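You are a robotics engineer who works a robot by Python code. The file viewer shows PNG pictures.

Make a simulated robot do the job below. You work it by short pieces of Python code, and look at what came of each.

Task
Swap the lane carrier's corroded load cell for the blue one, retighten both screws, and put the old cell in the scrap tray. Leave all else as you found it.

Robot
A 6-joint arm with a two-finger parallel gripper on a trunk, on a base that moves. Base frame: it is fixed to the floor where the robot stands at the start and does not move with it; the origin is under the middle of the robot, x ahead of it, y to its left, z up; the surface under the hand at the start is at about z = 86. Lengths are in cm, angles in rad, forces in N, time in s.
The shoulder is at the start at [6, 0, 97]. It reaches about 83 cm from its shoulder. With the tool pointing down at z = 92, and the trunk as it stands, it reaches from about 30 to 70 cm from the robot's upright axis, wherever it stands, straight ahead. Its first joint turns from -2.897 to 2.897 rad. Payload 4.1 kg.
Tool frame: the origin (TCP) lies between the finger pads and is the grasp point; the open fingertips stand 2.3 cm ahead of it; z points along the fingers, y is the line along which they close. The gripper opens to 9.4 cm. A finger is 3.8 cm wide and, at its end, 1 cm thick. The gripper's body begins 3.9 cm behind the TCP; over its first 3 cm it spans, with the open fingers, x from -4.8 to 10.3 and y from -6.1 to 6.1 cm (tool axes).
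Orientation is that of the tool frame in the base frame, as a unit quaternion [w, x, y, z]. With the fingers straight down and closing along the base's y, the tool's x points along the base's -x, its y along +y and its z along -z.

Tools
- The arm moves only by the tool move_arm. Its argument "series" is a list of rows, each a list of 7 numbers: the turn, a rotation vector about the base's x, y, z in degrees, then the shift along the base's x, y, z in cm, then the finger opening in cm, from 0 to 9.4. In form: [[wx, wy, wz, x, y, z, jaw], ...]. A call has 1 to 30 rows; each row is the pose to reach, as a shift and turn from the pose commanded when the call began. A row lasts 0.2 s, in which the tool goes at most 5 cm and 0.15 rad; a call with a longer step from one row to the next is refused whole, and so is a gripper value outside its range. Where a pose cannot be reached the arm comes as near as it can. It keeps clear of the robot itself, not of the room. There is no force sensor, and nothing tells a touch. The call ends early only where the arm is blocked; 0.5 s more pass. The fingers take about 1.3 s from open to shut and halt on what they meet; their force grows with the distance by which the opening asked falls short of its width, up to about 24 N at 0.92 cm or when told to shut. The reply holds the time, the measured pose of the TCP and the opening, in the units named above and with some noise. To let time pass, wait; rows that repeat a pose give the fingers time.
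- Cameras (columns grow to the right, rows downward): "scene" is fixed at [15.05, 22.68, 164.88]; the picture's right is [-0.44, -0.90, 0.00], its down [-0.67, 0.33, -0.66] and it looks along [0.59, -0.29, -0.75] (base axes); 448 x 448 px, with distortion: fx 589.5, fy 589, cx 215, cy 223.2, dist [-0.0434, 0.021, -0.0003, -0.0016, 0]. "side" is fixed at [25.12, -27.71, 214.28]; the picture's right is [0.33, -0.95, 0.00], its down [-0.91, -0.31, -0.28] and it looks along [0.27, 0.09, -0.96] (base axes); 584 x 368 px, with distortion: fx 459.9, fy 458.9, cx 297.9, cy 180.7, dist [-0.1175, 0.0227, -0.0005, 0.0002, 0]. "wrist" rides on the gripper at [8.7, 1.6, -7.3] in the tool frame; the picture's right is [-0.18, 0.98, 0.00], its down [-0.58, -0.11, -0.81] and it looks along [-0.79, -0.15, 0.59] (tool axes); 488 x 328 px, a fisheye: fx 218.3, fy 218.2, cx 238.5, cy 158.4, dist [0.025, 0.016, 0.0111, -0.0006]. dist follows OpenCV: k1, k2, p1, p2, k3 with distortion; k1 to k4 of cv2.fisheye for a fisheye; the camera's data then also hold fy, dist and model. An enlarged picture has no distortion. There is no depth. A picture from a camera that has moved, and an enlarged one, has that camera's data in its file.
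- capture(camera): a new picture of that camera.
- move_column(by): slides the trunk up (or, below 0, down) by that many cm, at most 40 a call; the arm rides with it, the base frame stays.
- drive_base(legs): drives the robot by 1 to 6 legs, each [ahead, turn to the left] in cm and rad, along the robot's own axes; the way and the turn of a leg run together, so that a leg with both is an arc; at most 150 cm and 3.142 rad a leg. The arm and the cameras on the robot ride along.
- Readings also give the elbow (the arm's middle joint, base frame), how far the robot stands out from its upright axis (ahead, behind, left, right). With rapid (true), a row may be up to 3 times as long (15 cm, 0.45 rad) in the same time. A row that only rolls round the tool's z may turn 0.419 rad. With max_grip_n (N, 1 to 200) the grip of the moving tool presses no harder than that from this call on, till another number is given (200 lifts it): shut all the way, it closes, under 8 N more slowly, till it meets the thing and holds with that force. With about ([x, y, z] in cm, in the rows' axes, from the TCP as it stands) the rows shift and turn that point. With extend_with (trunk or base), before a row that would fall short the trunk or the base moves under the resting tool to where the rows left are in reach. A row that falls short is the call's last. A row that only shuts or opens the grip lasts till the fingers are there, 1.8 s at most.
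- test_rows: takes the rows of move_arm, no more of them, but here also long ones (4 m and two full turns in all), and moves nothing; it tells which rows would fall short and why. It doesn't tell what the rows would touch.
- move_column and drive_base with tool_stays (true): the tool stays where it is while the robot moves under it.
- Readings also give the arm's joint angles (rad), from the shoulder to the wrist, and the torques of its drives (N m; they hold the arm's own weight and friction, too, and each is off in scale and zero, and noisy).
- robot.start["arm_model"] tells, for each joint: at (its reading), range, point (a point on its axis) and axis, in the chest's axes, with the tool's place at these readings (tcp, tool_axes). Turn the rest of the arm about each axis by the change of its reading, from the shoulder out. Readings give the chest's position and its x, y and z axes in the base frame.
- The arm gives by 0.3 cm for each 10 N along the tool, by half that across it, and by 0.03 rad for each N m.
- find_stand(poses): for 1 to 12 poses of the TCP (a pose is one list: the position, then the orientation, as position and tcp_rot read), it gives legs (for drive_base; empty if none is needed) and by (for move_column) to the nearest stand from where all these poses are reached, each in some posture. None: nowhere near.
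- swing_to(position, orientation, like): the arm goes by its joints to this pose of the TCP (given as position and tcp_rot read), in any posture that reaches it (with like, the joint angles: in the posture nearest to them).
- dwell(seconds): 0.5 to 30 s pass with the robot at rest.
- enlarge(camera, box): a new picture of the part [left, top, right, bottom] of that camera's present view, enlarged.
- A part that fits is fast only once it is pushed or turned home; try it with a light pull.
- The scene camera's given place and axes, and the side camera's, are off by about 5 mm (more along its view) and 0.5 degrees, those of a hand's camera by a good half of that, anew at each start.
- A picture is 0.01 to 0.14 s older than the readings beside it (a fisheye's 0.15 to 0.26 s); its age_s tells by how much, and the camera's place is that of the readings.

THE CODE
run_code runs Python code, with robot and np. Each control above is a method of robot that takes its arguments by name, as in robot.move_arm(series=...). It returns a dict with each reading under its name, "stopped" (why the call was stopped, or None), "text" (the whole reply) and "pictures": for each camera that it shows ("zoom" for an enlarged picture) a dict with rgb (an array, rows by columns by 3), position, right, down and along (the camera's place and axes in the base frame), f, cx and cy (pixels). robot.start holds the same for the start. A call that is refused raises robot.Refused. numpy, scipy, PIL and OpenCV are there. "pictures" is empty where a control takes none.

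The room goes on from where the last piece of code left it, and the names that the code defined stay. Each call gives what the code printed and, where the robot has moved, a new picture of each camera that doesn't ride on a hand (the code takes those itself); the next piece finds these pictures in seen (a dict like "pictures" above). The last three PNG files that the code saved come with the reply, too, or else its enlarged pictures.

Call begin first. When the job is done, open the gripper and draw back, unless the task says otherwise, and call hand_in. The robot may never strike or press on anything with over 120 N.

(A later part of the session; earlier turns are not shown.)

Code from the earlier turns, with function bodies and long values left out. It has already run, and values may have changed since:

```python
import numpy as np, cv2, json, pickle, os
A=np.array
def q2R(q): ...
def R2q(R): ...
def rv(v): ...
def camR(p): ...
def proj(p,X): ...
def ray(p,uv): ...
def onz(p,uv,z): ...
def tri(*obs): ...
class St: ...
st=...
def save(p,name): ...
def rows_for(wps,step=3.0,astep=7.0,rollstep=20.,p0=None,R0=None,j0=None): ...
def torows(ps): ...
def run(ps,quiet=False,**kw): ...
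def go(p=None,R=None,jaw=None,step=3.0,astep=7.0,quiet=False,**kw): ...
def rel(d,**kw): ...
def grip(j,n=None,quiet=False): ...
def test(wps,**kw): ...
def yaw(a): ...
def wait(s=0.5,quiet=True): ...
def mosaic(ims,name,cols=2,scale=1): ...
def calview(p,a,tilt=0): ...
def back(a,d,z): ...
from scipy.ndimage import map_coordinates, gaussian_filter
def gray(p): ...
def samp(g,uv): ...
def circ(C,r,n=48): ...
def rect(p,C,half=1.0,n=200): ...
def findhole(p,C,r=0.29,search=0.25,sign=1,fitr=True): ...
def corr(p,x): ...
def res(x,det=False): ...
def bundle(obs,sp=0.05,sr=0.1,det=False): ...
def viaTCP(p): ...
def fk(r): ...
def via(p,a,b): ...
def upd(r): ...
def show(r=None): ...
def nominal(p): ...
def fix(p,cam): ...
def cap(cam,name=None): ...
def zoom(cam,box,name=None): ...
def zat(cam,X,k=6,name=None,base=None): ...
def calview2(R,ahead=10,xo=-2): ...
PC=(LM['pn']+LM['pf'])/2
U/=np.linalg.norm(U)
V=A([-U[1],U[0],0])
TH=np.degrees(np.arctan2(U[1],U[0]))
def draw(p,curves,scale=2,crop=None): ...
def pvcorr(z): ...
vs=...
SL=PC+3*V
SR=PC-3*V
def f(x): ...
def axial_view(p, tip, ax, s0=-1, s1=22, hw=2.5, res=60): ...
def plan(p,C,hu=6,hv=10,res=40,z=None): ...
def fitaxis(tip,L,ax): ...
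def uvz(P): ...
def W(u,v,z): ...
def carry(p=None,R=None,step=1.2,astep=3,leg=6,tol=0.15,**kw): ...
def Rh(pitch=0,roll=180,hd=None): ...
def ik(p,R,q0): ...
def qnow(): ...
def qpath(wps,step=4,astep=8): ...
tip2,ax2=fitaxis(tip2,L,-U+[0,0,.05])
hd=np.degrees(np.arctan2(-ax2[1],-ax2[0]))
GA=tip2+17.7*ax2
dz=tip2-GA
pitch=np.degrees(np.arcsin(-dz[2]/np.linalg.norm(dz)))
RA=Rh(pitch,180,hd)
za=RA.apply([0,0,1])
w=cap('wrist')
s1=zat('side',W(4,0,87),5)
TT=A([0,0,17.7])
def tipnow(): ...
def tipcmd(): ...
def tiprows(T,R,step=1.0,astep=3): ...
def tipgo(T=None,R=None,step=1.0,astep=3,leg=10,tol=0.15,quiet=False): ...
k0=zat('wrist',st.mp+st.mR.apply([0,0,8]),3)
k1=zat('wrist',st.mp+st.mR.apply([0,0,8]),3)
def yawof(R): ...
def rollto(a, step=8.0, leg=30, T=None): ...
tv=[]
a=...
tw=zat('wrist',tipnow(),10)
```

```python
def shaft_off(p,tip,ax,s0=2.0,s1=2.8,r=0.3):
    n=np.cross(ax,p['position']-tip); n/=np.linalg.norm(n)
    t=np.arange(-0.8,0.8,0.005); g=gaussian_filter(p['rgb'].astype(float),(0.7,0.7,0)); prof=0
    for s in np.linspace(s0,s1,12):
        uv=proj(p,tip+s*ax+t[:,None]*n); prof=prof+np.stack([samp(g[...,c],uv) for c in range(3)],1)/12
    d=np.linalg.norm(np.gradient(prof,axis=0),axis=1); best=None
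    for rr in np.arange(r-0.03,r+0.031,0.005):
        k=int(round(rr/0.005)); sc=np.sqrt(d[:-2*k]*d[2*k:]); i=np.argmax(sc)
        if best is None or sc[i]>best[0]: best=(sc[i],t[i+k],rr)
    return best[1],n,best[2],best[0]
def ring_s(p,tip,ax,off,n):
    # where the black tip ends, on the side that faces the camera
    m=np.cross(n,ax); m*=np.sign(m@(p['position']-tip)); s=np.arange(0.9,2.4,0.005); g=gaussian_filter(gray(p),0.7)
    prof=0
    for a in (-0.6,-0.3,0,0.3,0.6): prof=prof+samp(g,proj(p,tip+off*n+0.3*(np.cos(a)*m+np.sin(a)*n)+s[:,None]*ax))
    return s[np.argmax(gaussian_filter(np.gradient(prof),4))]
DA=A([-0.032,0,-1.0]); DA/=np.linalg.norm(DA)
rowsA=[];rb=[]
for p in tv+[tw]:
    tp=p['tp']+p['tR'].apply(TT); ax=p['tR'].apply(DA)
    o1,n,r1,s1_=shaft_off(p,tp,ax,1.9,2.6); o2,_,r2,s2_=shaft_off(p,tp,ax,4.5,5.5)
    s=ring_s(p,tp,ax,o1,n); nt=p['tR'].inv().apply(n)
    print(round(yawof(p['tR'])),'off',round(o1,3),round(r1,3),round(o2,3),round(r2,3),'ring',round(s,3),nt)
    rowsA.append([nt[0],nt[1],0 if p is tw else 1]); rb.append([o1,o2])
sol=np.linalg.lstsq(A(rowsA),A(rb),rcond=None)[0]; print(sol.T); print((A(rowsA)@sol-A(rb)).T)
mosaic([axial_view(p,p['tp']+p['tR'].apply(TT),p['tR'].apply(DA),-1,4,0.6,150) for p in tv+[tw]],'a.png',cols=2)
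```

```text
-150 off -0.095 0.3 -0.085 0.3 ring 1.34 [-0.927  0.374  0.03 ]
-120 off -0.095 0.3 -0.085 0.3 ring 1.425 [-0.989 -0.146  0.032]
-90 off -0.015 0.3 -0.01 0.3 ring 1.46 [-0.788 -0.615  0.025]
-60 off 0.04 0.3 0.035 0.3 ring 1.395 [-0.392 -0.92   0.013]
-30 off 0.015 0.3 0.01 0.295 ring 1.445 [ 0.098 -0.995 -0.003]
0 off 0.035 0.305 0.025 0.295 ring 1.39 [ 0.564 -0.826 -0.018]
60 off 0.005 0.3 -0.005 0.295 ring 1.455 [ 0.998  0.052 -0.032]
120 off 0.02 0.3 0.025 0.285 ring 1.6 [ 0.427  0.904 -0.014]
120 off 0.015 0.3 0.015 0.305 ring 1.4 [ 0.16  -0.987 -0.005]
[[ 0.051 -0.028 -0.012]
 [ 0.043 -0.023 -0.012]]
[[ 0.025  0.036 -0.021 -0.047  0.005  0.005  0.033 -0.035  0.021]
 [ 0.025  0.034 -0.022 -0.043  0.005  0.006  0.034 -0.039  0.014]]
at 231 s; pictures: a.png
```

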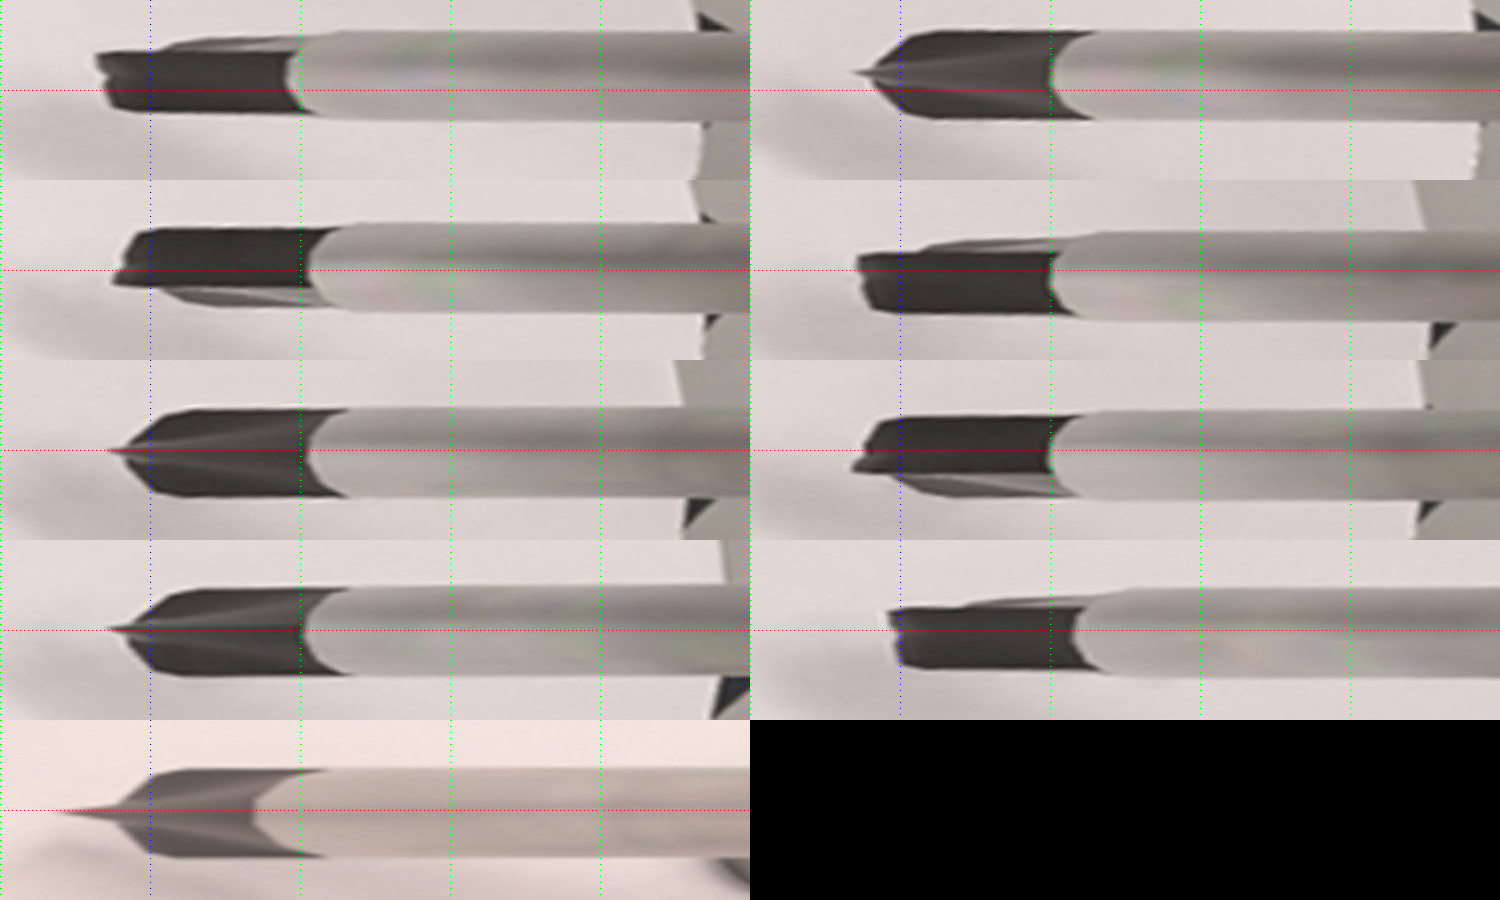

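```python
TT=A([0.055,-0.03,17.87]); BO=-8.0
def settle(T,n=3,tol=0.04):
    for i in range(n):
        wait(0.5); e=tipnow()-T
        if np.abs(e).max()<tol: break
        rel(-e*0.8,quiet=True)
    return tipnow()-T
def tq(n=1):
    o=[]
    for i in range(n): wait(0.5); o.append(st.r['joint torques'])
    return np.mean(o,0)
def look(X,name='a.png',k=10):
    a=zat('scene',X,k); b=zat('wrist',X,k+2); mosaic([a,b],name); return a,b
ya=TH-BO-180
rollto(ya,step=12 if False else 8)
tipgo([SL[0],SL[1],93.4],quiet=True); tipgo([SL[0],SL[1],92.55],step=0.4,quiet=True)
print(settle(A([SL[0],SL[1],92.55])), st.r['joint angles'])
t0=tq(2); print(t0)
a,b=look(SL+[0,0,0.6])
for p in (a,b):
    o,n,r_,s_=shaft_off(p,tipnow(),st.mR.apply(DA),1.9,2.6); print('shaft off',o,n)
```

```text
[ 0.018  0.086 -0.012] [0.073, 0.37, 0.0, 1.208, 0.0, 1.567, 2.674]
[ -1.175 -15.245  -0.745  -8.055  -0.045   0.1    -0.14 ]
shaft off -0.04999999999999938 [-0.585 -0.811 -0.025]
shaft off -0.024999999999999356 [-0.227  0.974  0.006]
at 245 s; pictures: scene, side, a.png
```

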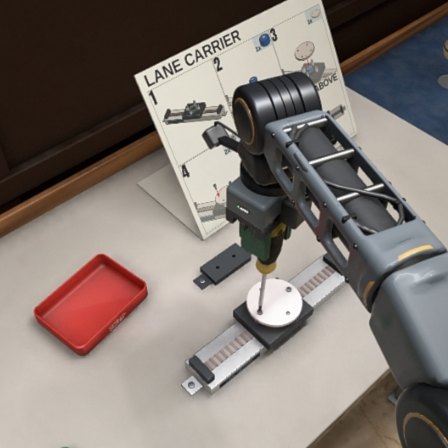

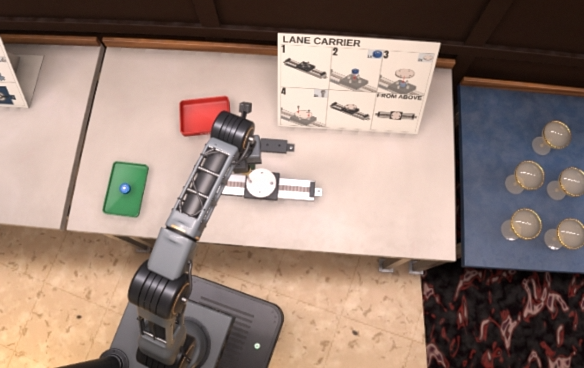

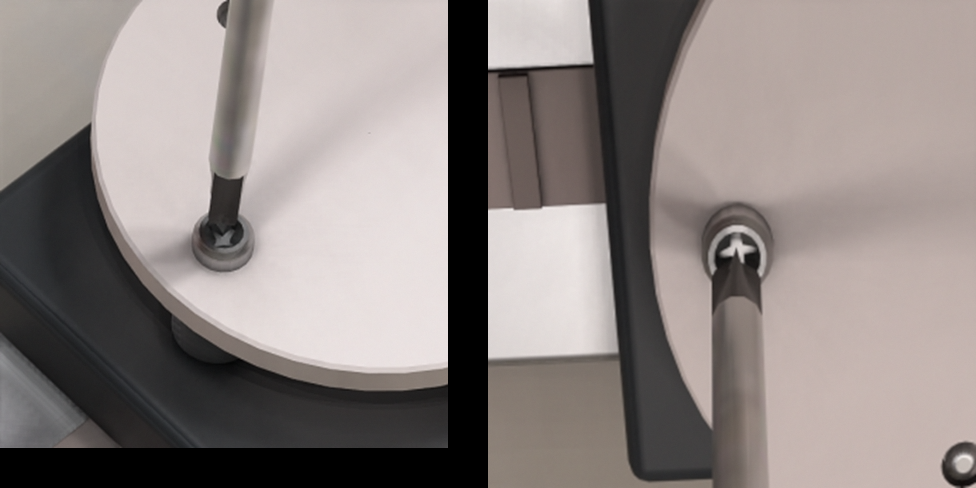

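```python
def fz(t,t0):
    # rough upward force from shoulder and elbow torques
    r2=np.hypot(*(st.mp[:2]-[6,0]))/100; el=A(st.r['elbow']); r4=np.hypot(*(st.mp[:2]-el[:2]))/100
    d=A(t)-t0; return (d[1]*r2+d[3]*r4)/(r2*r2+r4*r4)
def press(F,t0,step=0.1,maxd=1.2,verbose=True):
    for i in range(int(maxd/step+.5)):
        rel([0,0,-step],quiet=True); t=tq(); f=fz(t,t0)
        if verbose: print('cmd %.2f'%tipcmd()[2],'tip',tipnow().round(2),'F %.1f'%f,(t-t0).round(2),st.r['opening'])
        if f>F: break
    return f
press(8,t0)
a,b=look(SL+[0,0,0.6])
```

```text
cmd 92.44 tip [54.2  -3.59 92.44] F -0.1 [ 0.01  0.02 -0.01 -0.1  -0.01  0.02  0.  ] 3.32
cmd 92.34 tip [54.14 -3.59 92.37] F 0.0 [ 0.    0.12 -0.04 -0.12  0.02  0.01  0.  ] 3.32
cmd 92.24 tip [54.15 -3.59 92.2 ] F 0.1 [-0.01  0.08  0.04 -0.04 -0.01  0.01  0.  ] 3.32
cmd 92.14 tip [54.23 -3.59 92.2 ] F 0.1 [ 0.03  0.09  0.03 -0.04 -0.02  0.02 -0.01] 3.32
cmd 92.04 tip [54.13 -3.66 92.05] F 2.0 [-0.24  1.23 -0.02  0.34  0.1  -0.06  0.  ] 3.32
cmd 91.94 tip [54.13 -3.68 92.09] F 3.3 [-0.04  1.82 -0.02  0.81  0.03 -0.33 -0.01] 3.32
cmd 91.84 tip [54.12 -3.68 92.05] F 3.7 [-0.05  2.   -0.03  0.92  0.03 -0.14  0.01] 3.32
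cmd 91.74 tip [54.16 -3.68 92.11] F 5.8 [-0.03  3.1  -0.05  1.52 -0.02 -0.32  0.01] 3.32
cmd 91.64 tip [54.15 -3.61 92.07] F 7.9 [ 0.03  4.13  0.02  2.15 -0.06 -0.37  0.  ] 3.32
cmd 91.54 tip [54.21 -3.65 92.14] F 11.9 [-0.01  6.12 -0.03  3.43 -0.02 -0.4   0.01] 3.32
at 255 s; pictures: scene, side, a.png
```

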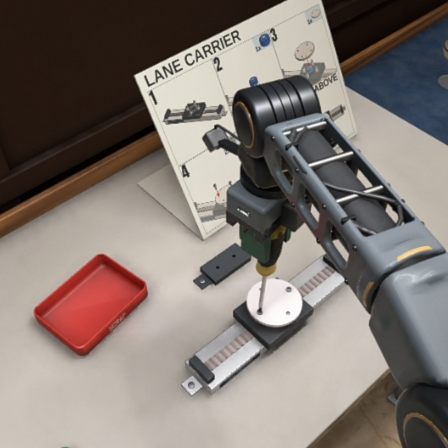

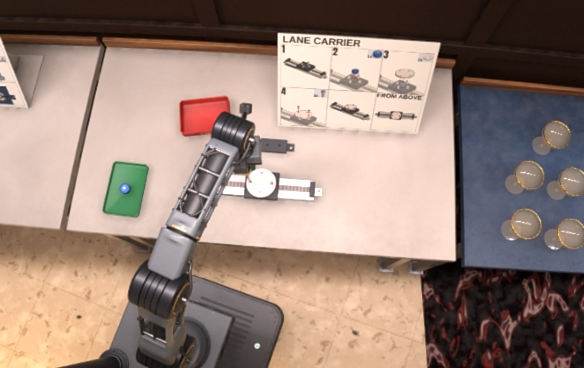

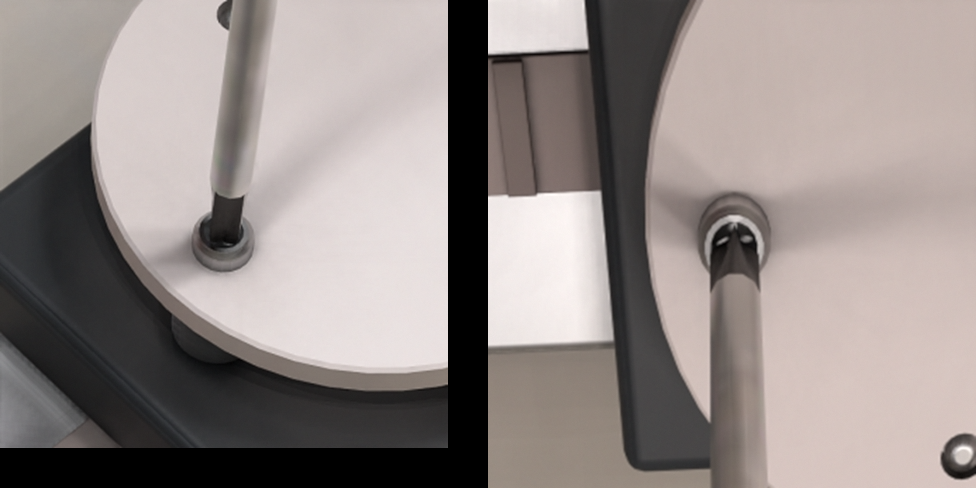

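```python
def turnlog(steps,t0):
    for d in steps:
        rollto(st.yaw+d,step=4); t=tq()
        ym=st.yaw+np.degrees((st.mR*st.R.inv()).as_rotvec()[2])
        print('yaw %.1f meas %.2f'%(st.yaw,ym),'tip',tipnow().round(2),'F %.1f'%fz(t,t0),(t-t0).round(2),st.r['opening'])
turnlog([3]*10,t0)
a,b=look(SL+[0,0,0.6])
```

```text
yaw -154.4 meas -154.30 tip [54.18 -3.62 91.99] F 9.2 [ 0.35  4.58  0.05  2.9   0.1  -0.4  -0.04] 3.32
yaw -151.4 meas -151.55 tip [54.17 -3.61 91.99] F 9.3 [-0.14  4.72 -0.07  2.82  0.1  -0.25 -0.02] 3.32
yaw -148.4 meas -148.51 tip [54.21 -3.58 92.06] F 9.0 [-0.32  4.64 -0.05  2.61  0.12 -0.4  -0.02] 3.32
yaw -145.4 meas -145.70 tip [54.21 -3.61 92.06] F 9.1 [ 0.1   4.64 -0.03  2.72 -0.06 -0.33 -0.02] 3.32
yaw -142.4 meas -142.73 tip [54.2  -3.61 92.04] F 9.1 [-0.17  4.7  -0.04  2.65  0.16 -0.32 -0.03] 3.32
yaw -139.4 meas -139.51 tip [54.19 -3.63 92.04] F 9.2 [-0.01  4.64 -0.07  2.8  -0.04 -0.3  -0.02] 3.32
yaw -136.4 meas -136.71 tip [54.19 -3.61 92.04] F 9.1 [-0.01  4.61 -0.05  2.81  0.03 -0.25 -0.02] 3.32
yaw -133.4 meas -133.39 tip [54.17 -3.63 92.02] F 9.3 [ 0.08  4.75 -0.01  2.81 -0.04 -0.31 -0.02] 3.32
yaw -130.4 meas -130.52 tip [54.25 -3.57 92.11] F 9.0 [ 0.04  4.64 -0.06  2.64 -0.03 -0.27 -0.02] 3.32
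yaw -127.4 meas -127.49 tip [54.15 -3.63 92.01] F 9.3 [-0.04  4.66  0.04  2.89  0.03 -0.11 -0.01] 3.32
at 266 s; pictures: scene, side, a.png
```

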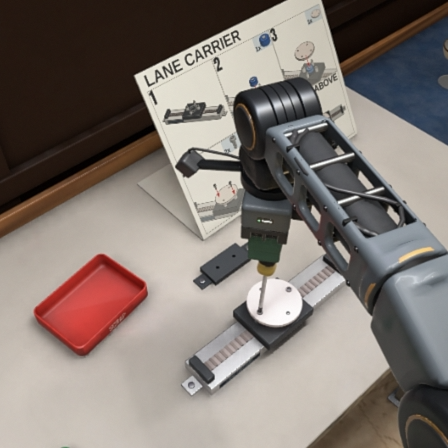

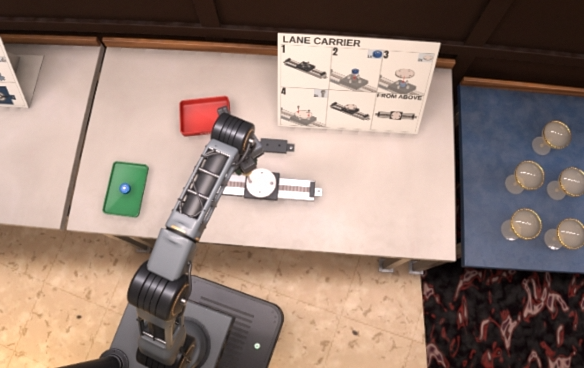

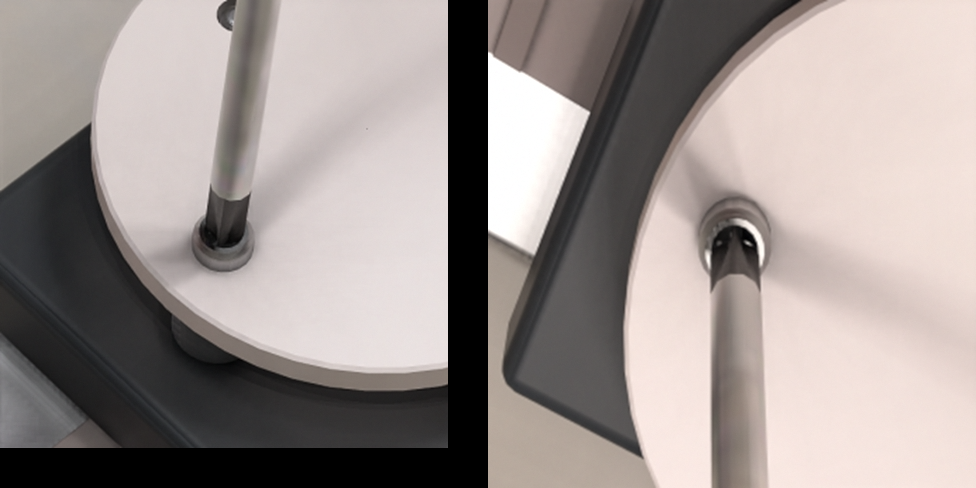

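```python
rel([0,0,2.0],step=0.5); wait()
a,b=look(SL+[0,0,0.6])
def top(p,C,half=0.8,n=320):
    s=np.linspace(half,-half,n); X=A(C,float)+s[:,None,None]*U+s[None,:,None]*V
    uv=proj(p,X.reshape(-1,3)).reshape(n,n,2).astype(np.float32)
    im=cv2.remap(p['rgb'],uv[...,0],uv[...,1],cv2.INTER_CUBIC); im[n//2,::6]=(255,0,0); im[::6,n//2]=(255,0,0); return im
mosaic([top(a,SL+[0,0,.4]),top(b,SL+[0,0,.2]),top(vs[4],SL+[0,0,.4])],'b.png',cols=3)
```

```text
t 266.9 fk [ 54.22  -3.6  111.46] err [0.05 0.09 0.04] rerr [ 0.11  0.01 -0.21] open 3.32 stop None | tq [-0.82, -14.56, -0.76, -8.3, -0.04, 0.22, -0.16]
at 267 s; pictures: scene, side, a.png, b.png
```

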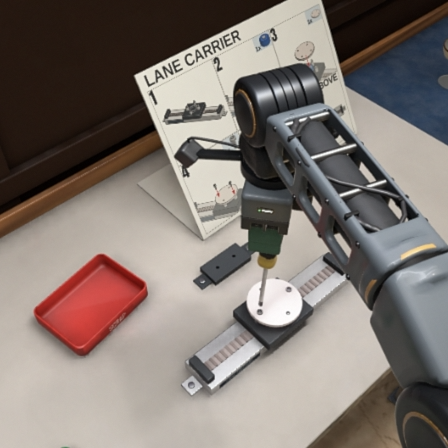

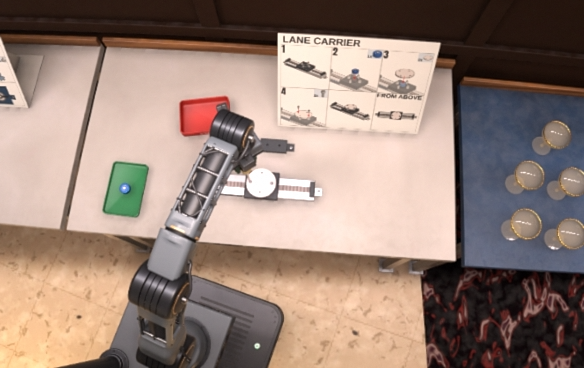

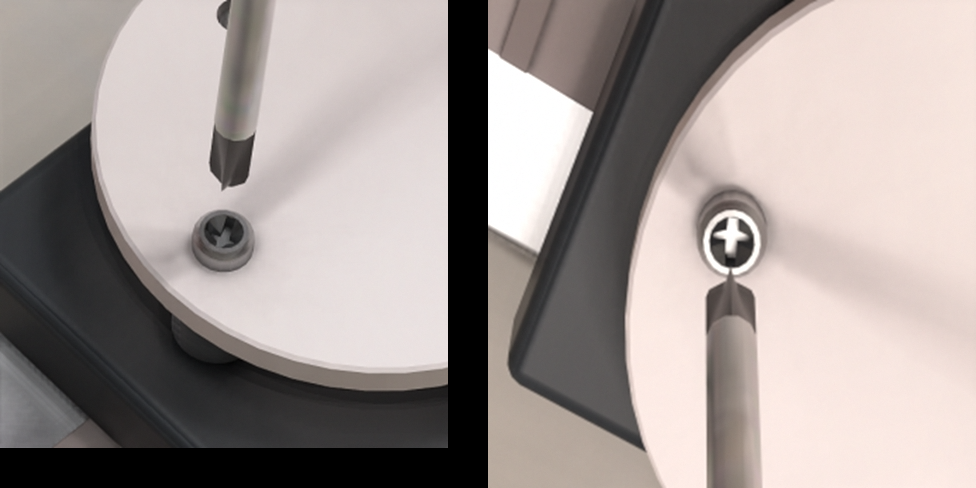

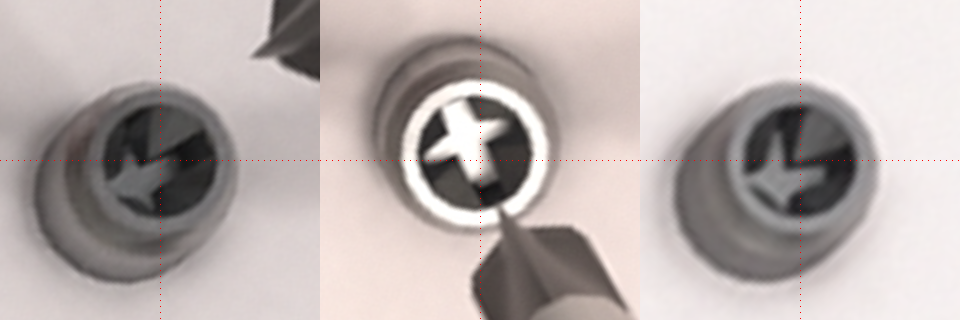

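```python
def seat(S,ztop,F=5,verbose=False):
    tipgo([S[0],S[1],ztop+0.25],step=0.5,quiet=True); settle(A([S[0],S[1],ztop+0.25]),n=2,tol=0.06)
    t0=tq(2); rel([0,0,-0.3],quiet=True); f=press(F,t0,verbose=verbose)
    print('seated: tip',tipnow().round(2),'cmd %.2f'%tipcmd()[2],'F %.1f'%f); return t0
def stroke(total,t0,F=5,seg=45,pitch=0.0,verbose=True,stop_tq=None):
    n=int(np.ceil(abs(total)/seg)); d=total/n; out=[]
    for i in range(n):
        rollto(st.yaw+d,T=tipcmd()+[0,0,pitch*d/360]); t=tq(); f=fz(t,t0); out.append((st.yaw,tipnow()[2],f,t[6]-t0[6]))
        if verbose: print('  yaw %.1f'%st.yaw,'tip',tipnow().round(2),'cmd %.2f'%tipcmd()[2],'F %.1f'%f,'T7 %.3f'%(t[6]-t0[6]),(t-t0)[[0,4,5]].round(2),st.r['opening'])
        if stop_tq and abs(t[6]-t0[6])>stop_tq: break
        if abs(f-F)>2: rel([0,0,np.clip((f-F)/25,-0.12,0.2)],quiet=True)
    return A(out)
rollto(st.yaw-5)
t0=seat(SL,92.3,verbose=True)
o=stroke(275,t0)
rel([0,0,2.0],step=0.5,quiet=True); wait()
a,b=look(SL+[0,0,0.6])
mosaic([top(a,SL+[0,0,.4]),top(b,SL+[0,0,.2]),top(vs[4],SL+[0,0,.4])],'b.png',cols=3)
```

```text
cmd 92.08 tip [54.13 -3.64 92.2 ] F 2.8 [ 0.46  1.38 -0.05  0.87 -0.34  0.14 -0.01] 3.32
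cmd 91.98 tip [54.09 -3.61 92.12] F 3.5 [ 0.24  1.54  0.06  1.44 -0.24  0.19 -0.01] 3.32
cmd 91.88 tip [54.19 -3.57 91.94] F 2.9 [ 0.49  1.21  0.01  1.23 -0.26  0.33 -0.01] 3.32
cmd 91.78 tip [54.19 -3.55 92.05] F 3.9 [ 0.51  1.8   0.12  1.45 -0.36  0.33  0.01] 3.32
cmd 91.68 tip [54.24 -3.56 92.  ] F 8.7 [ 0.51  4.43 -0.02  2.61 -0.38  0.44  0.03] 3.32
seated: tip [54.24 -3.56 92.  ] cmd 91.68 F 8.7
  yaw -93.1 tip [54.21 -3.57 92.04] cmd 91.68 F 7.7 T7 0.015 [ 0.58 -0.38 -0.04] 3.32
  yaw -53.8 tip [54.25 -3.58 92.05] cmd 91.79 F 6.0 T7 -0.015 [ 0.71 -0.48  0.31] 3.32
  yaw -14.5 tip [54.18 -3.62 92.04] cmd 91.79 F 5.8 T7 -0.015 [ 0.7  -0.48  0.27] 3.32
  yaw 24.8 tip [54.21 -3.55 91.98] cmd 91.79 F 6.1 T7 -0.025 [ 0.63 -0.5   0.29] 3.32
  yaw 64.0 tip [54.27 -3.61 92.08] cmd 91.79 F 6.4 T7 -0.025 [ 0.4  -0.34  0.22] 3.32
  yaw 103.3 tip [54.27 -3.64 92.08] cmd 91.79 F 6.3 T7 -0.025 [ 0.58 -0.46  0.27] 3.32
  yaw 142.6 tip [54.21 -3.54 91.99] cmd 91.79 F 6.5 T7 -0.015 [ 0.64 -0.49  0.29] 3.32
at 292 s; pictures: scene, side, a.png, b.png
```

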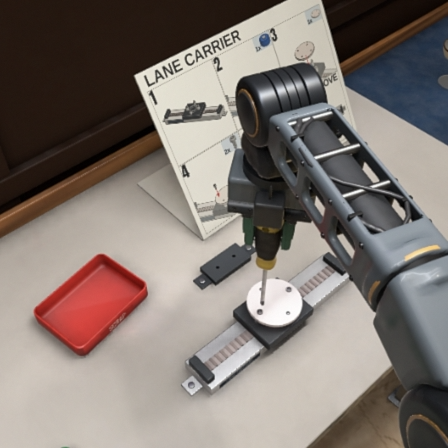

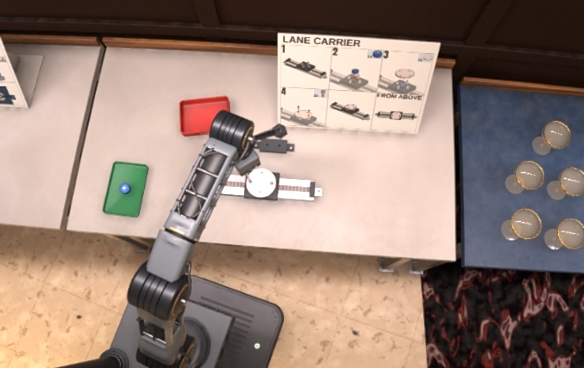

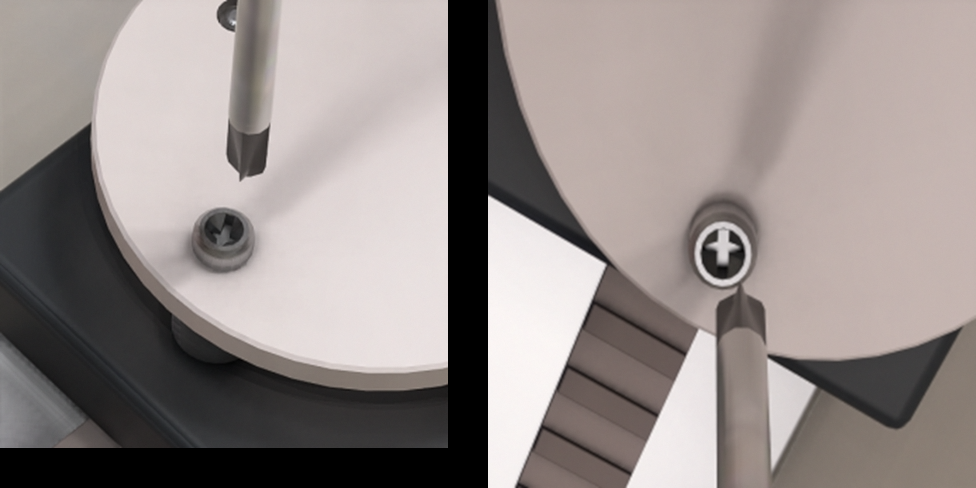

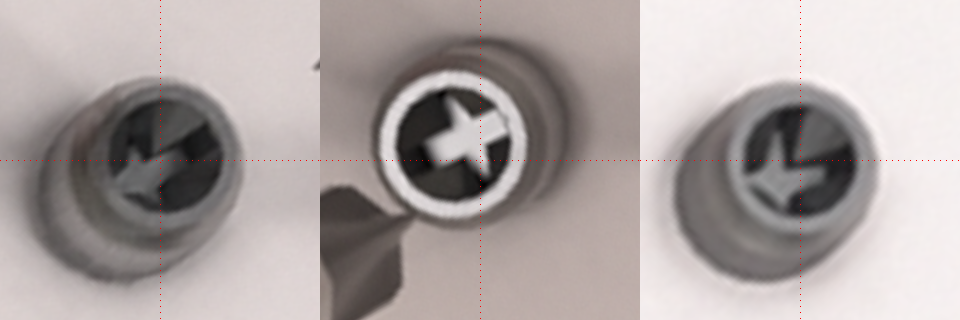

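```python
def headz(p,S,r=0.37):
    f=S-p['position']; f[2]=0; f/=np.linalg.norm(f); n=A([-f[1],f[0],0]); z=np.arange(0.2,1.9,0.004); g=gaussian_filter(gray(p),0.6); prof=0
    for a in (-0.4,-0.2,0,0.2,0.4): prof=prof+samp(g,proj(p,S+r*(np.cos(a)*f+np.sin(a)*n)+z[:,None]*A([0,0,1.])))/5
    return z,prof
def rise(p,S,guess):
    z,prof=headz(p,S); d=gaussian_filter(np.gradient(prof),3); m=(np.abs(z-0.4-guess)<0.16)
    return z[m][np.argmax(d[m])]
Z0={'L':rise(vs[4],SL,0),'R':rise(vs[4],SR,0)}; print(Z0,rise(a,SL,0.07))
SS={'L':SL,'R':SR}; turned={'L':294.,'R':0.}; hz={'L':0.07,'R':0.}
BIAS=A([-0.04,-0.02,0])
def seat(S,ztop,F=4,verbose=False):
    tipgo(A([S[0],S[1],ztop+0.25])+BIAS,step=0.5,quiet=True)
    t0=tq(2); rel([0,0,-0.4],step=0.2,quiet=True); f=press(F,t0,verbose=verbose,maxd=0.8)
    print('seated: tip',tipnow().round(2),'depth %.2f'%(ztop-tipnow()[2]),'cmd %.2f'%tipcmd()[2],'F %.1f'%f); return t0
shots=[]
def cycle(k,y0,total,F=5,verbose=False):
    S=SS[k]; rollto(y0)
    t0=seat(S,92.3+hz[k]); o=stroke(total,t0,F=F,seg=92,pitch=0.08,verbose=verbose)
    rel([0,0,2.2],step=0.6,quiet=True); wait()
    p=zat('scene',S+[0,0,0.8],10); h=rise(p,S,hz[k]+0.06*np.sign(total))-Z0[k]; hz[k]=h; turned[k]+=np.sign(total)*270
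    print(k,'turned',turned[k],'rise %.3f'%h,'F',o[:,2].round(1),'T7',o[:,3].round(3),'open',st.r['opening']); shots.append(p['rgb'][130:330,124:324]); return p
for i in range(4): cycle('L',-132.4,275)
mosaic(shots,'a.png',cols=4,scale=1.7)
```

```text
{'L': np.float64(0.4000000000000002), 'R': np.float64(0.3920000000000002)} 0.45200000000000023
seated: tip [54.2  -3.56 92.06] depth 0.31 cmd 91.72 F 7.8
L turned 564.0 rise 0.112 F [6.  8.4 4.1] T7 [ 0.01 -0.01  0.02] open 3.3
seated: tip [54.22 -3.56 92.16] depth 0.25 cmd 91.86 F 5.6
L turned 834.0 rise 0.172 F [5.6 5.5 5.3] T7 [-0.01 -0.01 -0.01] open 3.3
seated: tip [54.23 -3.57 92.2 ] depth 0.28 cmd 91.92 F 5.4
L turned 1104.0 rise 0.232 F [5.4 5.5 5.7] T7 [-0.015 -0.015 -0.025] open 3.3
seated: tip [54.18 -3.56 92.2 ] depth 0.34 cmd 91.98 F 5.6
L turned 1374.0 rise 0.292 F [5.5 5.5 5.8] T7 [-0.015 -0.015 -0.025] open 3.3
at 396 s; pictures: scene, side, a.png
```

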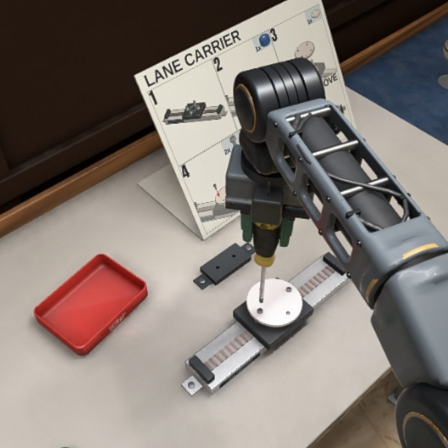

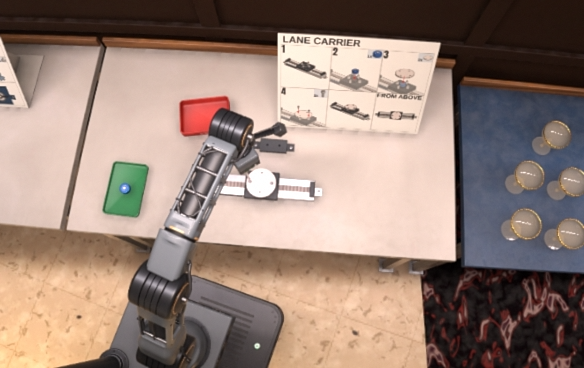

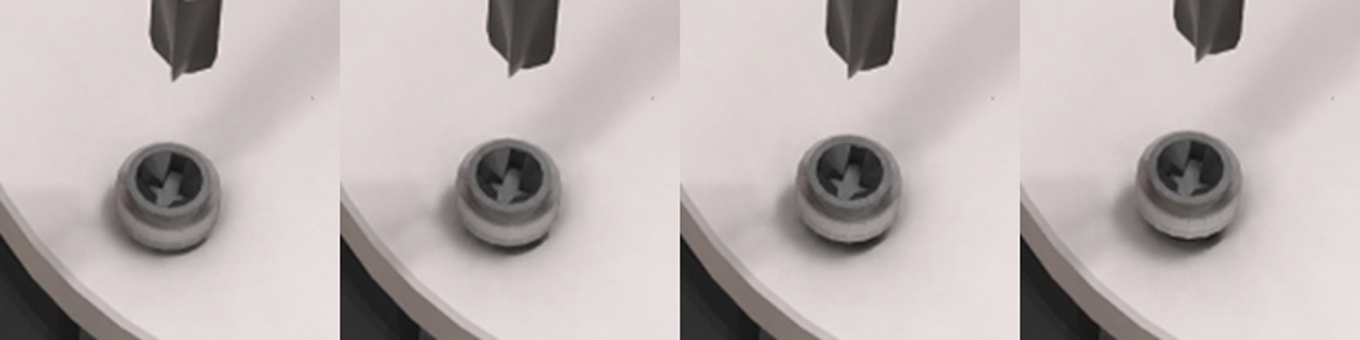

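```python
def tipcheck(name=None):
    T=tipnow(); ax=st.mR.apply(DA); out=[]
    for cam,k in(('wrist',10),('scene',8)):
        p=zat(cam,T+[0,0,1.2],k); o,n,r_,s_=shaft_off(p,T,ax,1.9,2.6); s=ring_s(p,T,ax,o,n)
        print(cam,'off %.3f'%o,'n_tool',st.mR.inv().apply(n).round(2),'ring %.2f'%s); out.append(p)
    if name: mosaic(out,name)
tipcheck()
shots=[]
for i in range(5):
    h0=hz['L']; cycle('L',-132.4,275)
    if hz['L']-h0<0.035: break
tipcheck()
mosaic(shots,'a.png',cols=5,scale=1.5)
```

```text
wrist off -0.030 n_tool [ 0.16 -0.99 -0.01] ring 1.60
scene off 0.135 n_tool [ 0.07  1.   -0.  ] ring 1.54
seated: tip [54.19 -3.53 92.29] depth 0.30 cmd 92.04 F 5.5
L turned 1644.0 rise 0.348 F [6.2 6.4 5.7] T7 [-0.005 -0.005 -0.005] open 3.3
seated: tip [54.18 -3.58 92.36] depth 0.29 cmd 92.10 F 6.2
L turned 1914.0 rise 0.328 F [6.2 6.2 6. ] T7 [-0.005  0.005  0.005] open 3.3
wrist off -0.050 n_tool [ 0.16 -0.99 -0.01] ring 1.64
scene off 0.200 n_tool [ 0.07  1.   -0.  ] ring 1.56
at 447 s; pictures: scene, side, a.png
```

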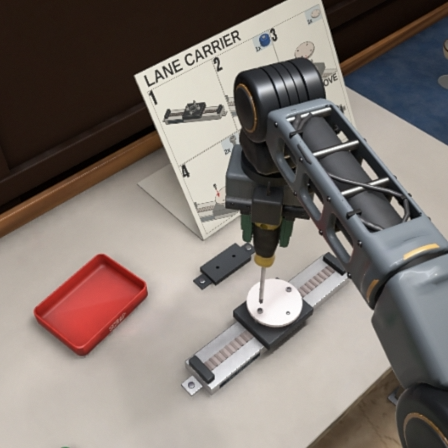

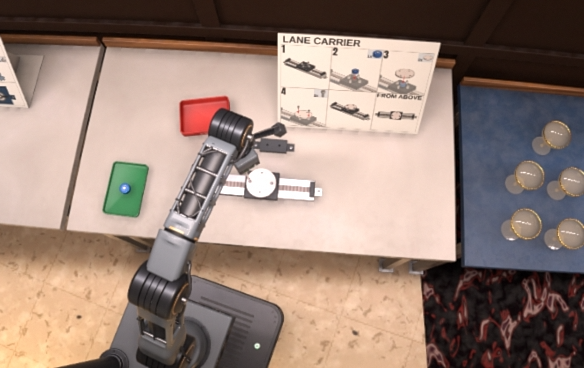

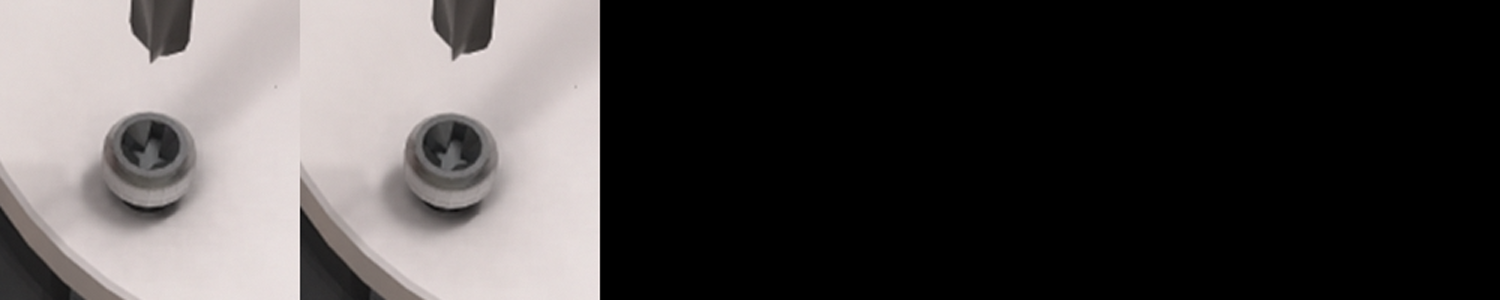

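```python
tipgo(tipcmd()*[1,1,0]+[0,0,94.2],quiet=True)
tipgo([SR[0],SR[1],94.2],quiet=True)
rollto(-156.4); 
tipgo(A([SR[0],SR[1],92.6])+BIAS,step=0.5,quiet=True); wait(); print(tipnow()-SR)
a,b=look(SR+[0,0,0.6])
t0=seat(SR,92.3,F=6,verbose=True)
turnlog([1.5]*8,t0)
a,b=look(SR+[0,0,0.6],'b.png')
```

```text
[-0.03   0.064  0.687]
cmd 92.05 tip [55.68 -9.35 92.15] F 0.8 [ 0.04  0.43 -0.05  0.22 -0.12  0.07  0.02] 3.3
cmd 91.95 tip [55.67 -9.33 92.03] F 2.7 [ 0.08  1.37  0.07  0.91 -0.1   0.16  0.01] 3.3
cmd 91.85 tip [55.67 -9.39 92.01] F 5.7 [ 0.18  2.83 -0.14  1.99 -0.2   0.24  0.02] 3.3
cmd 91.75 tip [55.68 -9.39 92.01] F 5.3 [ 0.28  2.75 -0.03  1.69 -0.16  0.3   0.04] 3.3
cmd 91.65 tip [55.68 -9.34 91.96] F 8.0 [ 0.14  4.17 -0.04  2.52 -0.08  0.26  0.01] 3.3
seated: tip [55.68 -9.34 91.96] depth 0.34 cmd 91.65 F 8.0
yaw -154.9 meas -154.98 tip [55.69 -9.32 91.99] F 8.0 [ 0.29  4.14 -0.11  2.55 -0.26  0.14  0.01] 3.3
yaw -153.4 meas -153.50 tip [55.64 -9.4  92.03] F 8.3 [ 0.4   4.3  -0.11  2.71 -0.29  0.13 -0.02] 3.3
yaw -151.9 meas -152.07 tip [55.68 -9.33 91.95] F 8.2 [-0.07  4.15 -0.03  2.74  0.    0.3   0.01] 3.3
yaw -150.4 meas -150.57 tip [55.67 -9.32 92.  ] F 8.6 [-0.07  4.41 -0.03  2.77  0.    0.01  0.05] 3.3
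yaw -148.9 meas -149.02 tip [55.67 -9.33 92.  ] F 7.8 [ 0.33  4.   -0.12  2.59 -0.24  0.18 -0.01] 3.3
yaw -147.4 meas -147.60 tip [55.66 -9.34 91.97] F 8.2 [ 0.03  4.24 -0.05  2.66 -0.02  0.04  0.01] 3.3
yaw -145.9 meas -146.16 tip [55.66 -9.39 91.95] F 8.3 [-0.08  4.17 -0.01  2.84  0.06  0.38  0.01] 3.3
yaw -144.4 meas -144.50 tip [55.67 -9.38 91.99] F 7.8 [-0.12  3.95 -0.19  2.56  0.02  0.13  0.01] 3.3
at 474 s; pictures: scene, side, a.png, b.png
```

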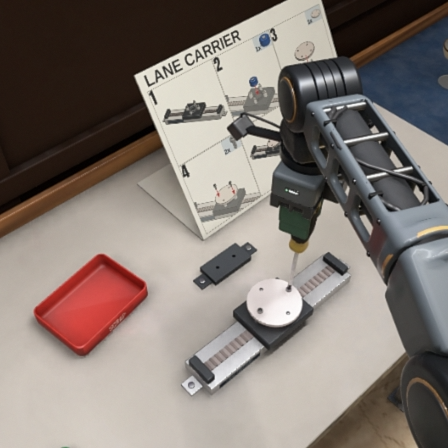

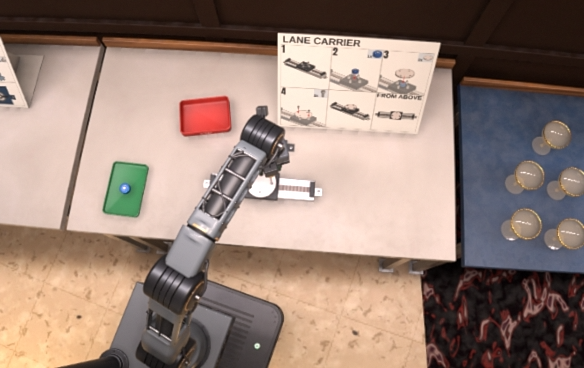

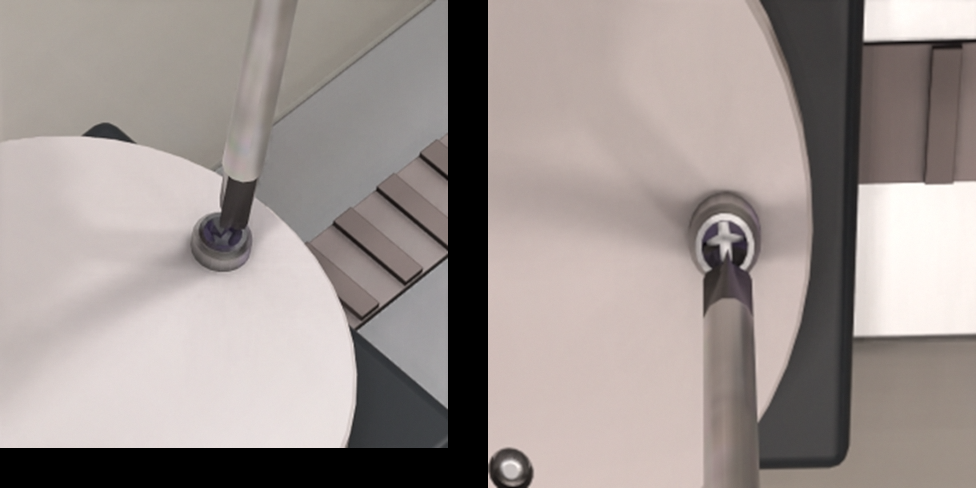

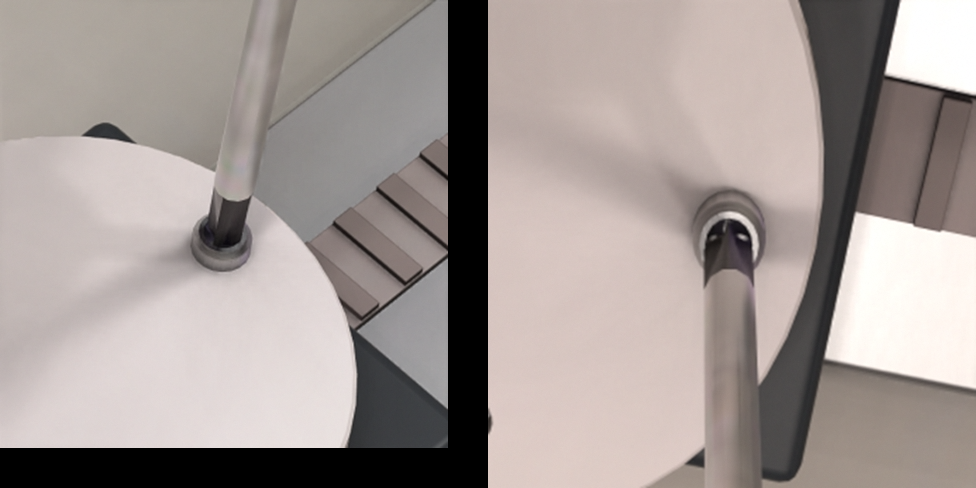

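```python
D=A([np.r_[l['t'],fk(l)[0]-A(l['position']),l['chest position'],l['robot x, y, heading'],l['chest axes'][0]] for l in st.log])
for i in range(0,len(D),30): print(np.round(D[i:i+30].mean(0),4).tolist())
o=stroke(118.6-st.yaw,t0,F=5,seg=92,pitch=0.08)
rel([0,0,2.2],step=0.6,quiet=True); wait()
p=zat('scene',SR+[0,0,0.8],10); hz['R']=rise(p,SR,0.06)-Z0['R']; turned['R']=270; print(hz)
tipcheck('a.png')
```

```text
[22.3533, -0.0436, -0.0753, -0.0732, -0.0493, -0.099, 96.9307, 0.06, 0.22, 0.0, 1.0, 0.0, -0.0]
[57.1133, -0.0865, -0.0949, -0.0798, -0.0493, -0.0957, 96.93, 0.06, 0.22, 0.0, 1.0, 0.0, -0.0]
[82.8967, -0.0464, -0.1242, -0.0646, -0.0567, -0.0963, 96.9327, 0.06, 0.22, 0.0, 1.0, 0.0, 0.0001]
[110.5133, -0.0595, -0.1111, -0.0877, -0.0487, -0.0977, 96.93, 0.06, 0.22, 0.0, 1.0, 0.0, -0.0]
[148.5967, -0.0382, -0.1077, -0.0534, -0.0477, -0.0987, 96.93, 0.06, 0.22, 0.0, 1.0, 0.0, -0.0]
[186.9933, -0.0496, -0.1175, -0.0768, -0.0493, -0.105, 96.9303, 0.06, 0.22, 0.0, 1.0, 0.0, -0.0]
[224.0033, -0.0354, -0.1131, -0.0752, -0.044, -0.0993, 96.93, 0.06, 0.22, 0.0, 1.0, 0.0, -0.0001]
[249.9367, -0.0187, -0.0413, -0.0389, -0.0523, -0.0903, 96.9477, 0.06, 0.22, 0.0, 1.0, 0.0, 0.0002]
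[265.84, 0.067, -0.043, 0.0025, 0.0107, -0.0313, 96.986, 0.06, 0.22, 0.0, 1.0, 0.0, 0.0003]
[285.88, 0.048, 0.027, -0.0268, 0.039, 0.0123, 96.962, 0.06, 0.22, 0.0, 1.0, 0.0, 0.0001]
[316.74, 0.0249, 0.009, 0.0133, 0.044, 0.0057, 96.9627, 0.06, 0.22, 0.0, 1.0, -0.0, 0.0001]
[350.4267, 0.0563, 0.0602, -0.0307, 0.0387, 0.002, 96.963, 0.06, 0.22, 0.0, 1.0, -0.0, 0.0001]
[386.2667, 0.0294, -0.0033, -0.0653, 0.0447, 0.0047, 96.962, 0.06, 0.22, 0.0, 1.0, 0.0, 0.0001]
[421.0467, 0.038, -0.0155, 0.0049, 0.046, 0.0043, 96.9623, 0.06, 0.22, 0.0, 1.0, -0.0, 0.0]
[455.0767, 0.0517, 0.0202, -0.004, 0.0417, 0.005, 96.9627, 0.06, 0.22, 0.0, 1.0, 0.0, 0.0001]
[470.24, 0.15, -0.0134, -0.0074, 0.0173, 0.012, 96.9633, 0.06, 0.22, 0.0, 1.0, -0.0, 0.0004]
  yaw -56.7 tip [55.68 -9.35 91.94] cmd 91.67 F 7.6 T7 -0.005 [-0.02  0.02  0.26] 3.3
  yaw 30.9 tip [55.75 -9.36 91.98] cmd 91.79 F 6.0 T7 0.015 [-0.08  0.04  0.3 ] 3.3
  yaw 118.6 tip [55.71 -9.32 92.02] cmd 91.81 F 6.3 T7 0.005 [ 0.38 -0.24  0.13] 3.3
{'L': np.float64(0.32800000000000024), 'R': np.float64(0.052000000000000046)}
wrist off -0.025 n_tool [ 0.16 -0.99 -0.01] ring 1.58
scene off 0.090 n_tool [ 0.42  0.91 -0.01] ring 1.61
at 485 s; pictures: scene, side, a.png
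```

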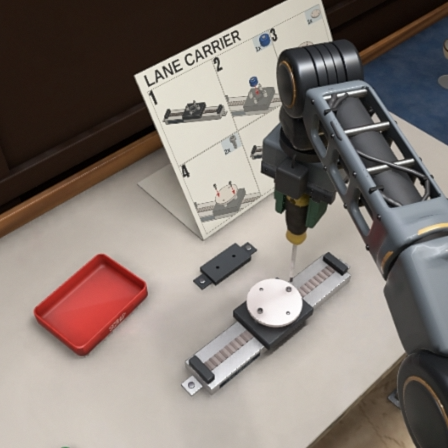

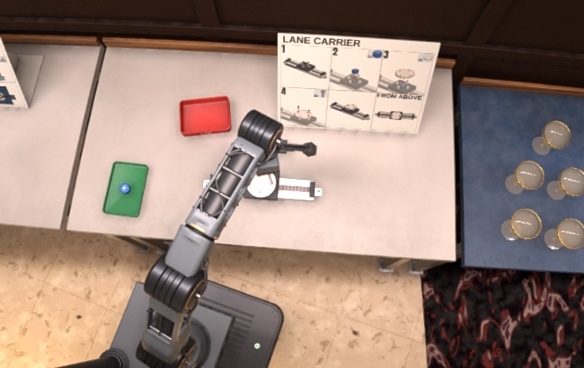

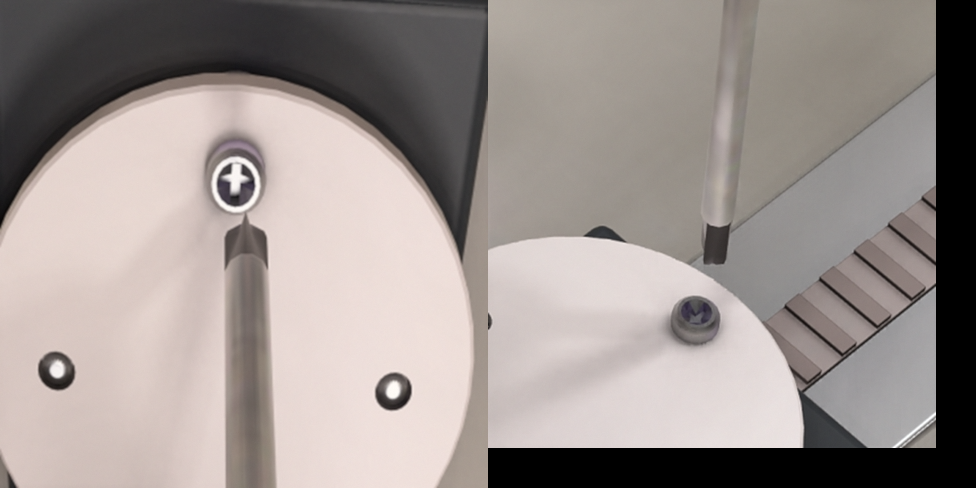

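```python
fk_raw=fk
CH=A([-0.05,-0.098,96.93])
def fk(r):
    r=dict(r)
    if np.abs(A(r['chest position'])-CH).max()<0.35: r['chest position']=CH
    else: print('chest moved',r['chest position'])
    return fk_raw(r)
upd(st.r); BIAS=A([0.,0.0,0])
shots=[]
for i in range(6):
    h0=hz['R']; cycle('R',-156.4,275)
    if hz['R']-h0<0.035: break
tipcheck()
mosaic(shots,'a.png',cols=6,scale=1.2)
```

```text
seated: tip [55.59 -9.52 91.97] depth 0.38 cmd 91.80 F 5.6
R turned 540 rise 0.112 F [5.5 5.7 6.1] T7 [0.   0.01 0.  ] open 3.3
seated: tip [55.64 -9.46 92.11] depth 0.30 cmd 91.86 F 5.7
R turned 810 rise 0.172 F [5.8 5.8 6. ] T7 [-0.015  0.005 -0.015] open 3.3
seated: tip [55.57 -9.42 92.12] depth 0.35 cmd 91.92 F 5.8
R turned 1080 rise 0.232 F [5.8 6.1 5.7] T7 [-0.025 -0.005 -0.005] open 3.3
seated: tip [55.65 -9.46 92.21] depth 0.32 cmd 91.88 F 5.6
R turned 1350 rise 0.296 F [7.4 5.8 5.8] T7 [ 0.   -0.01 -0.01] open 3.3
seated: tip [55.59 -9.45 92.27] depth 0.33 cmd 91.95 F 7.7
R turned 1620 rise 0.352 F [7.8 5.9 6.2] T7 [-0.005 -0.005 -0.015] open 3.3
seated: tip [55.61 -9.52 92.37] depth 0.29 cmd 92.10 F 4.0
R turned 1890 rise 0.428 F [6.1 5.9 6. ] T7 [0.   0.   0.01] open 3.29
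wrist off -0.040 n_tool [ 0.16 -0.99 -0.01] ring 1.62
scene off -0.005 n_tool [ 0.41  0.91 -0.01] ring 1.58
at 641 s; pictures: scene, side, a.png
```

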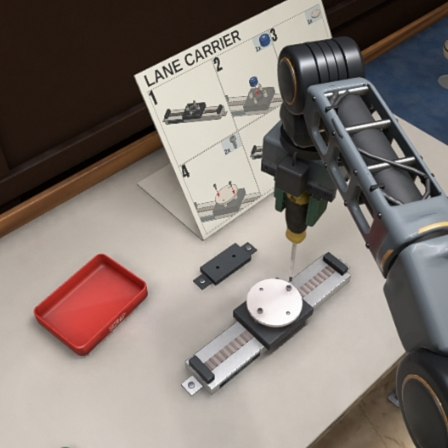

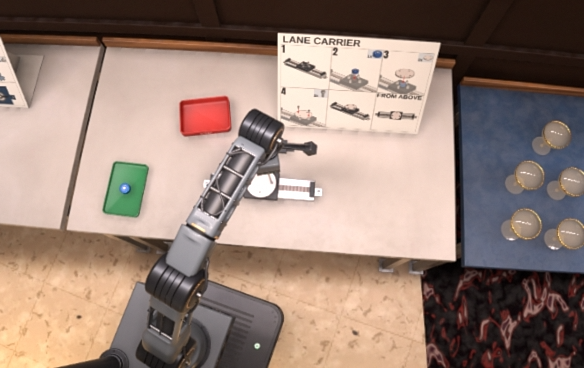

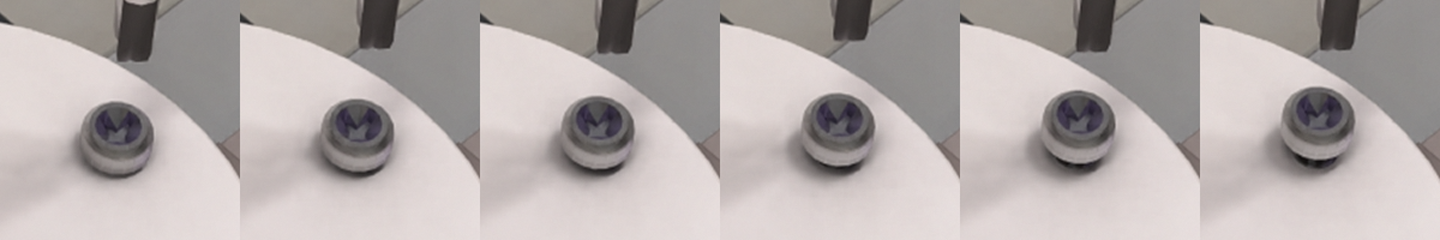

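```python
shots=[]
cycle('R',-156.4,275,F=3.5)
tipgo(tipcmd()*[1,1,0]+[0,0,94.4],quiet=True)
tipgo([SL[0],SL[1],94.4],quiet=True)
cycle('L',-132.4,275,F=3.5)
a=zat('scene',PC+[0,0,0.5],6)
mosaic(shots,'a.png',cols=6,scale=2); save(a,'b.png')
```

```text
seated: tip [55.58 -9.49 92.36] depth 0.37 cmd 92.08 F 5.5
R turned 2160 rise 0.340 F [5.4 7.2 3.6] T7 [ 0.005  0.015 -0.005] open 3.29
seated: tip [54.08 -3.66 92.42] depth 0.21 cmd 92.18 F 5.6
L turned 2184.0 rise 0.336 F [4.1 6.9 0.5] T7 [-0.005 -0.025  0.035] open 3.29
at 695 s; pictures: scene, side, b.png
```

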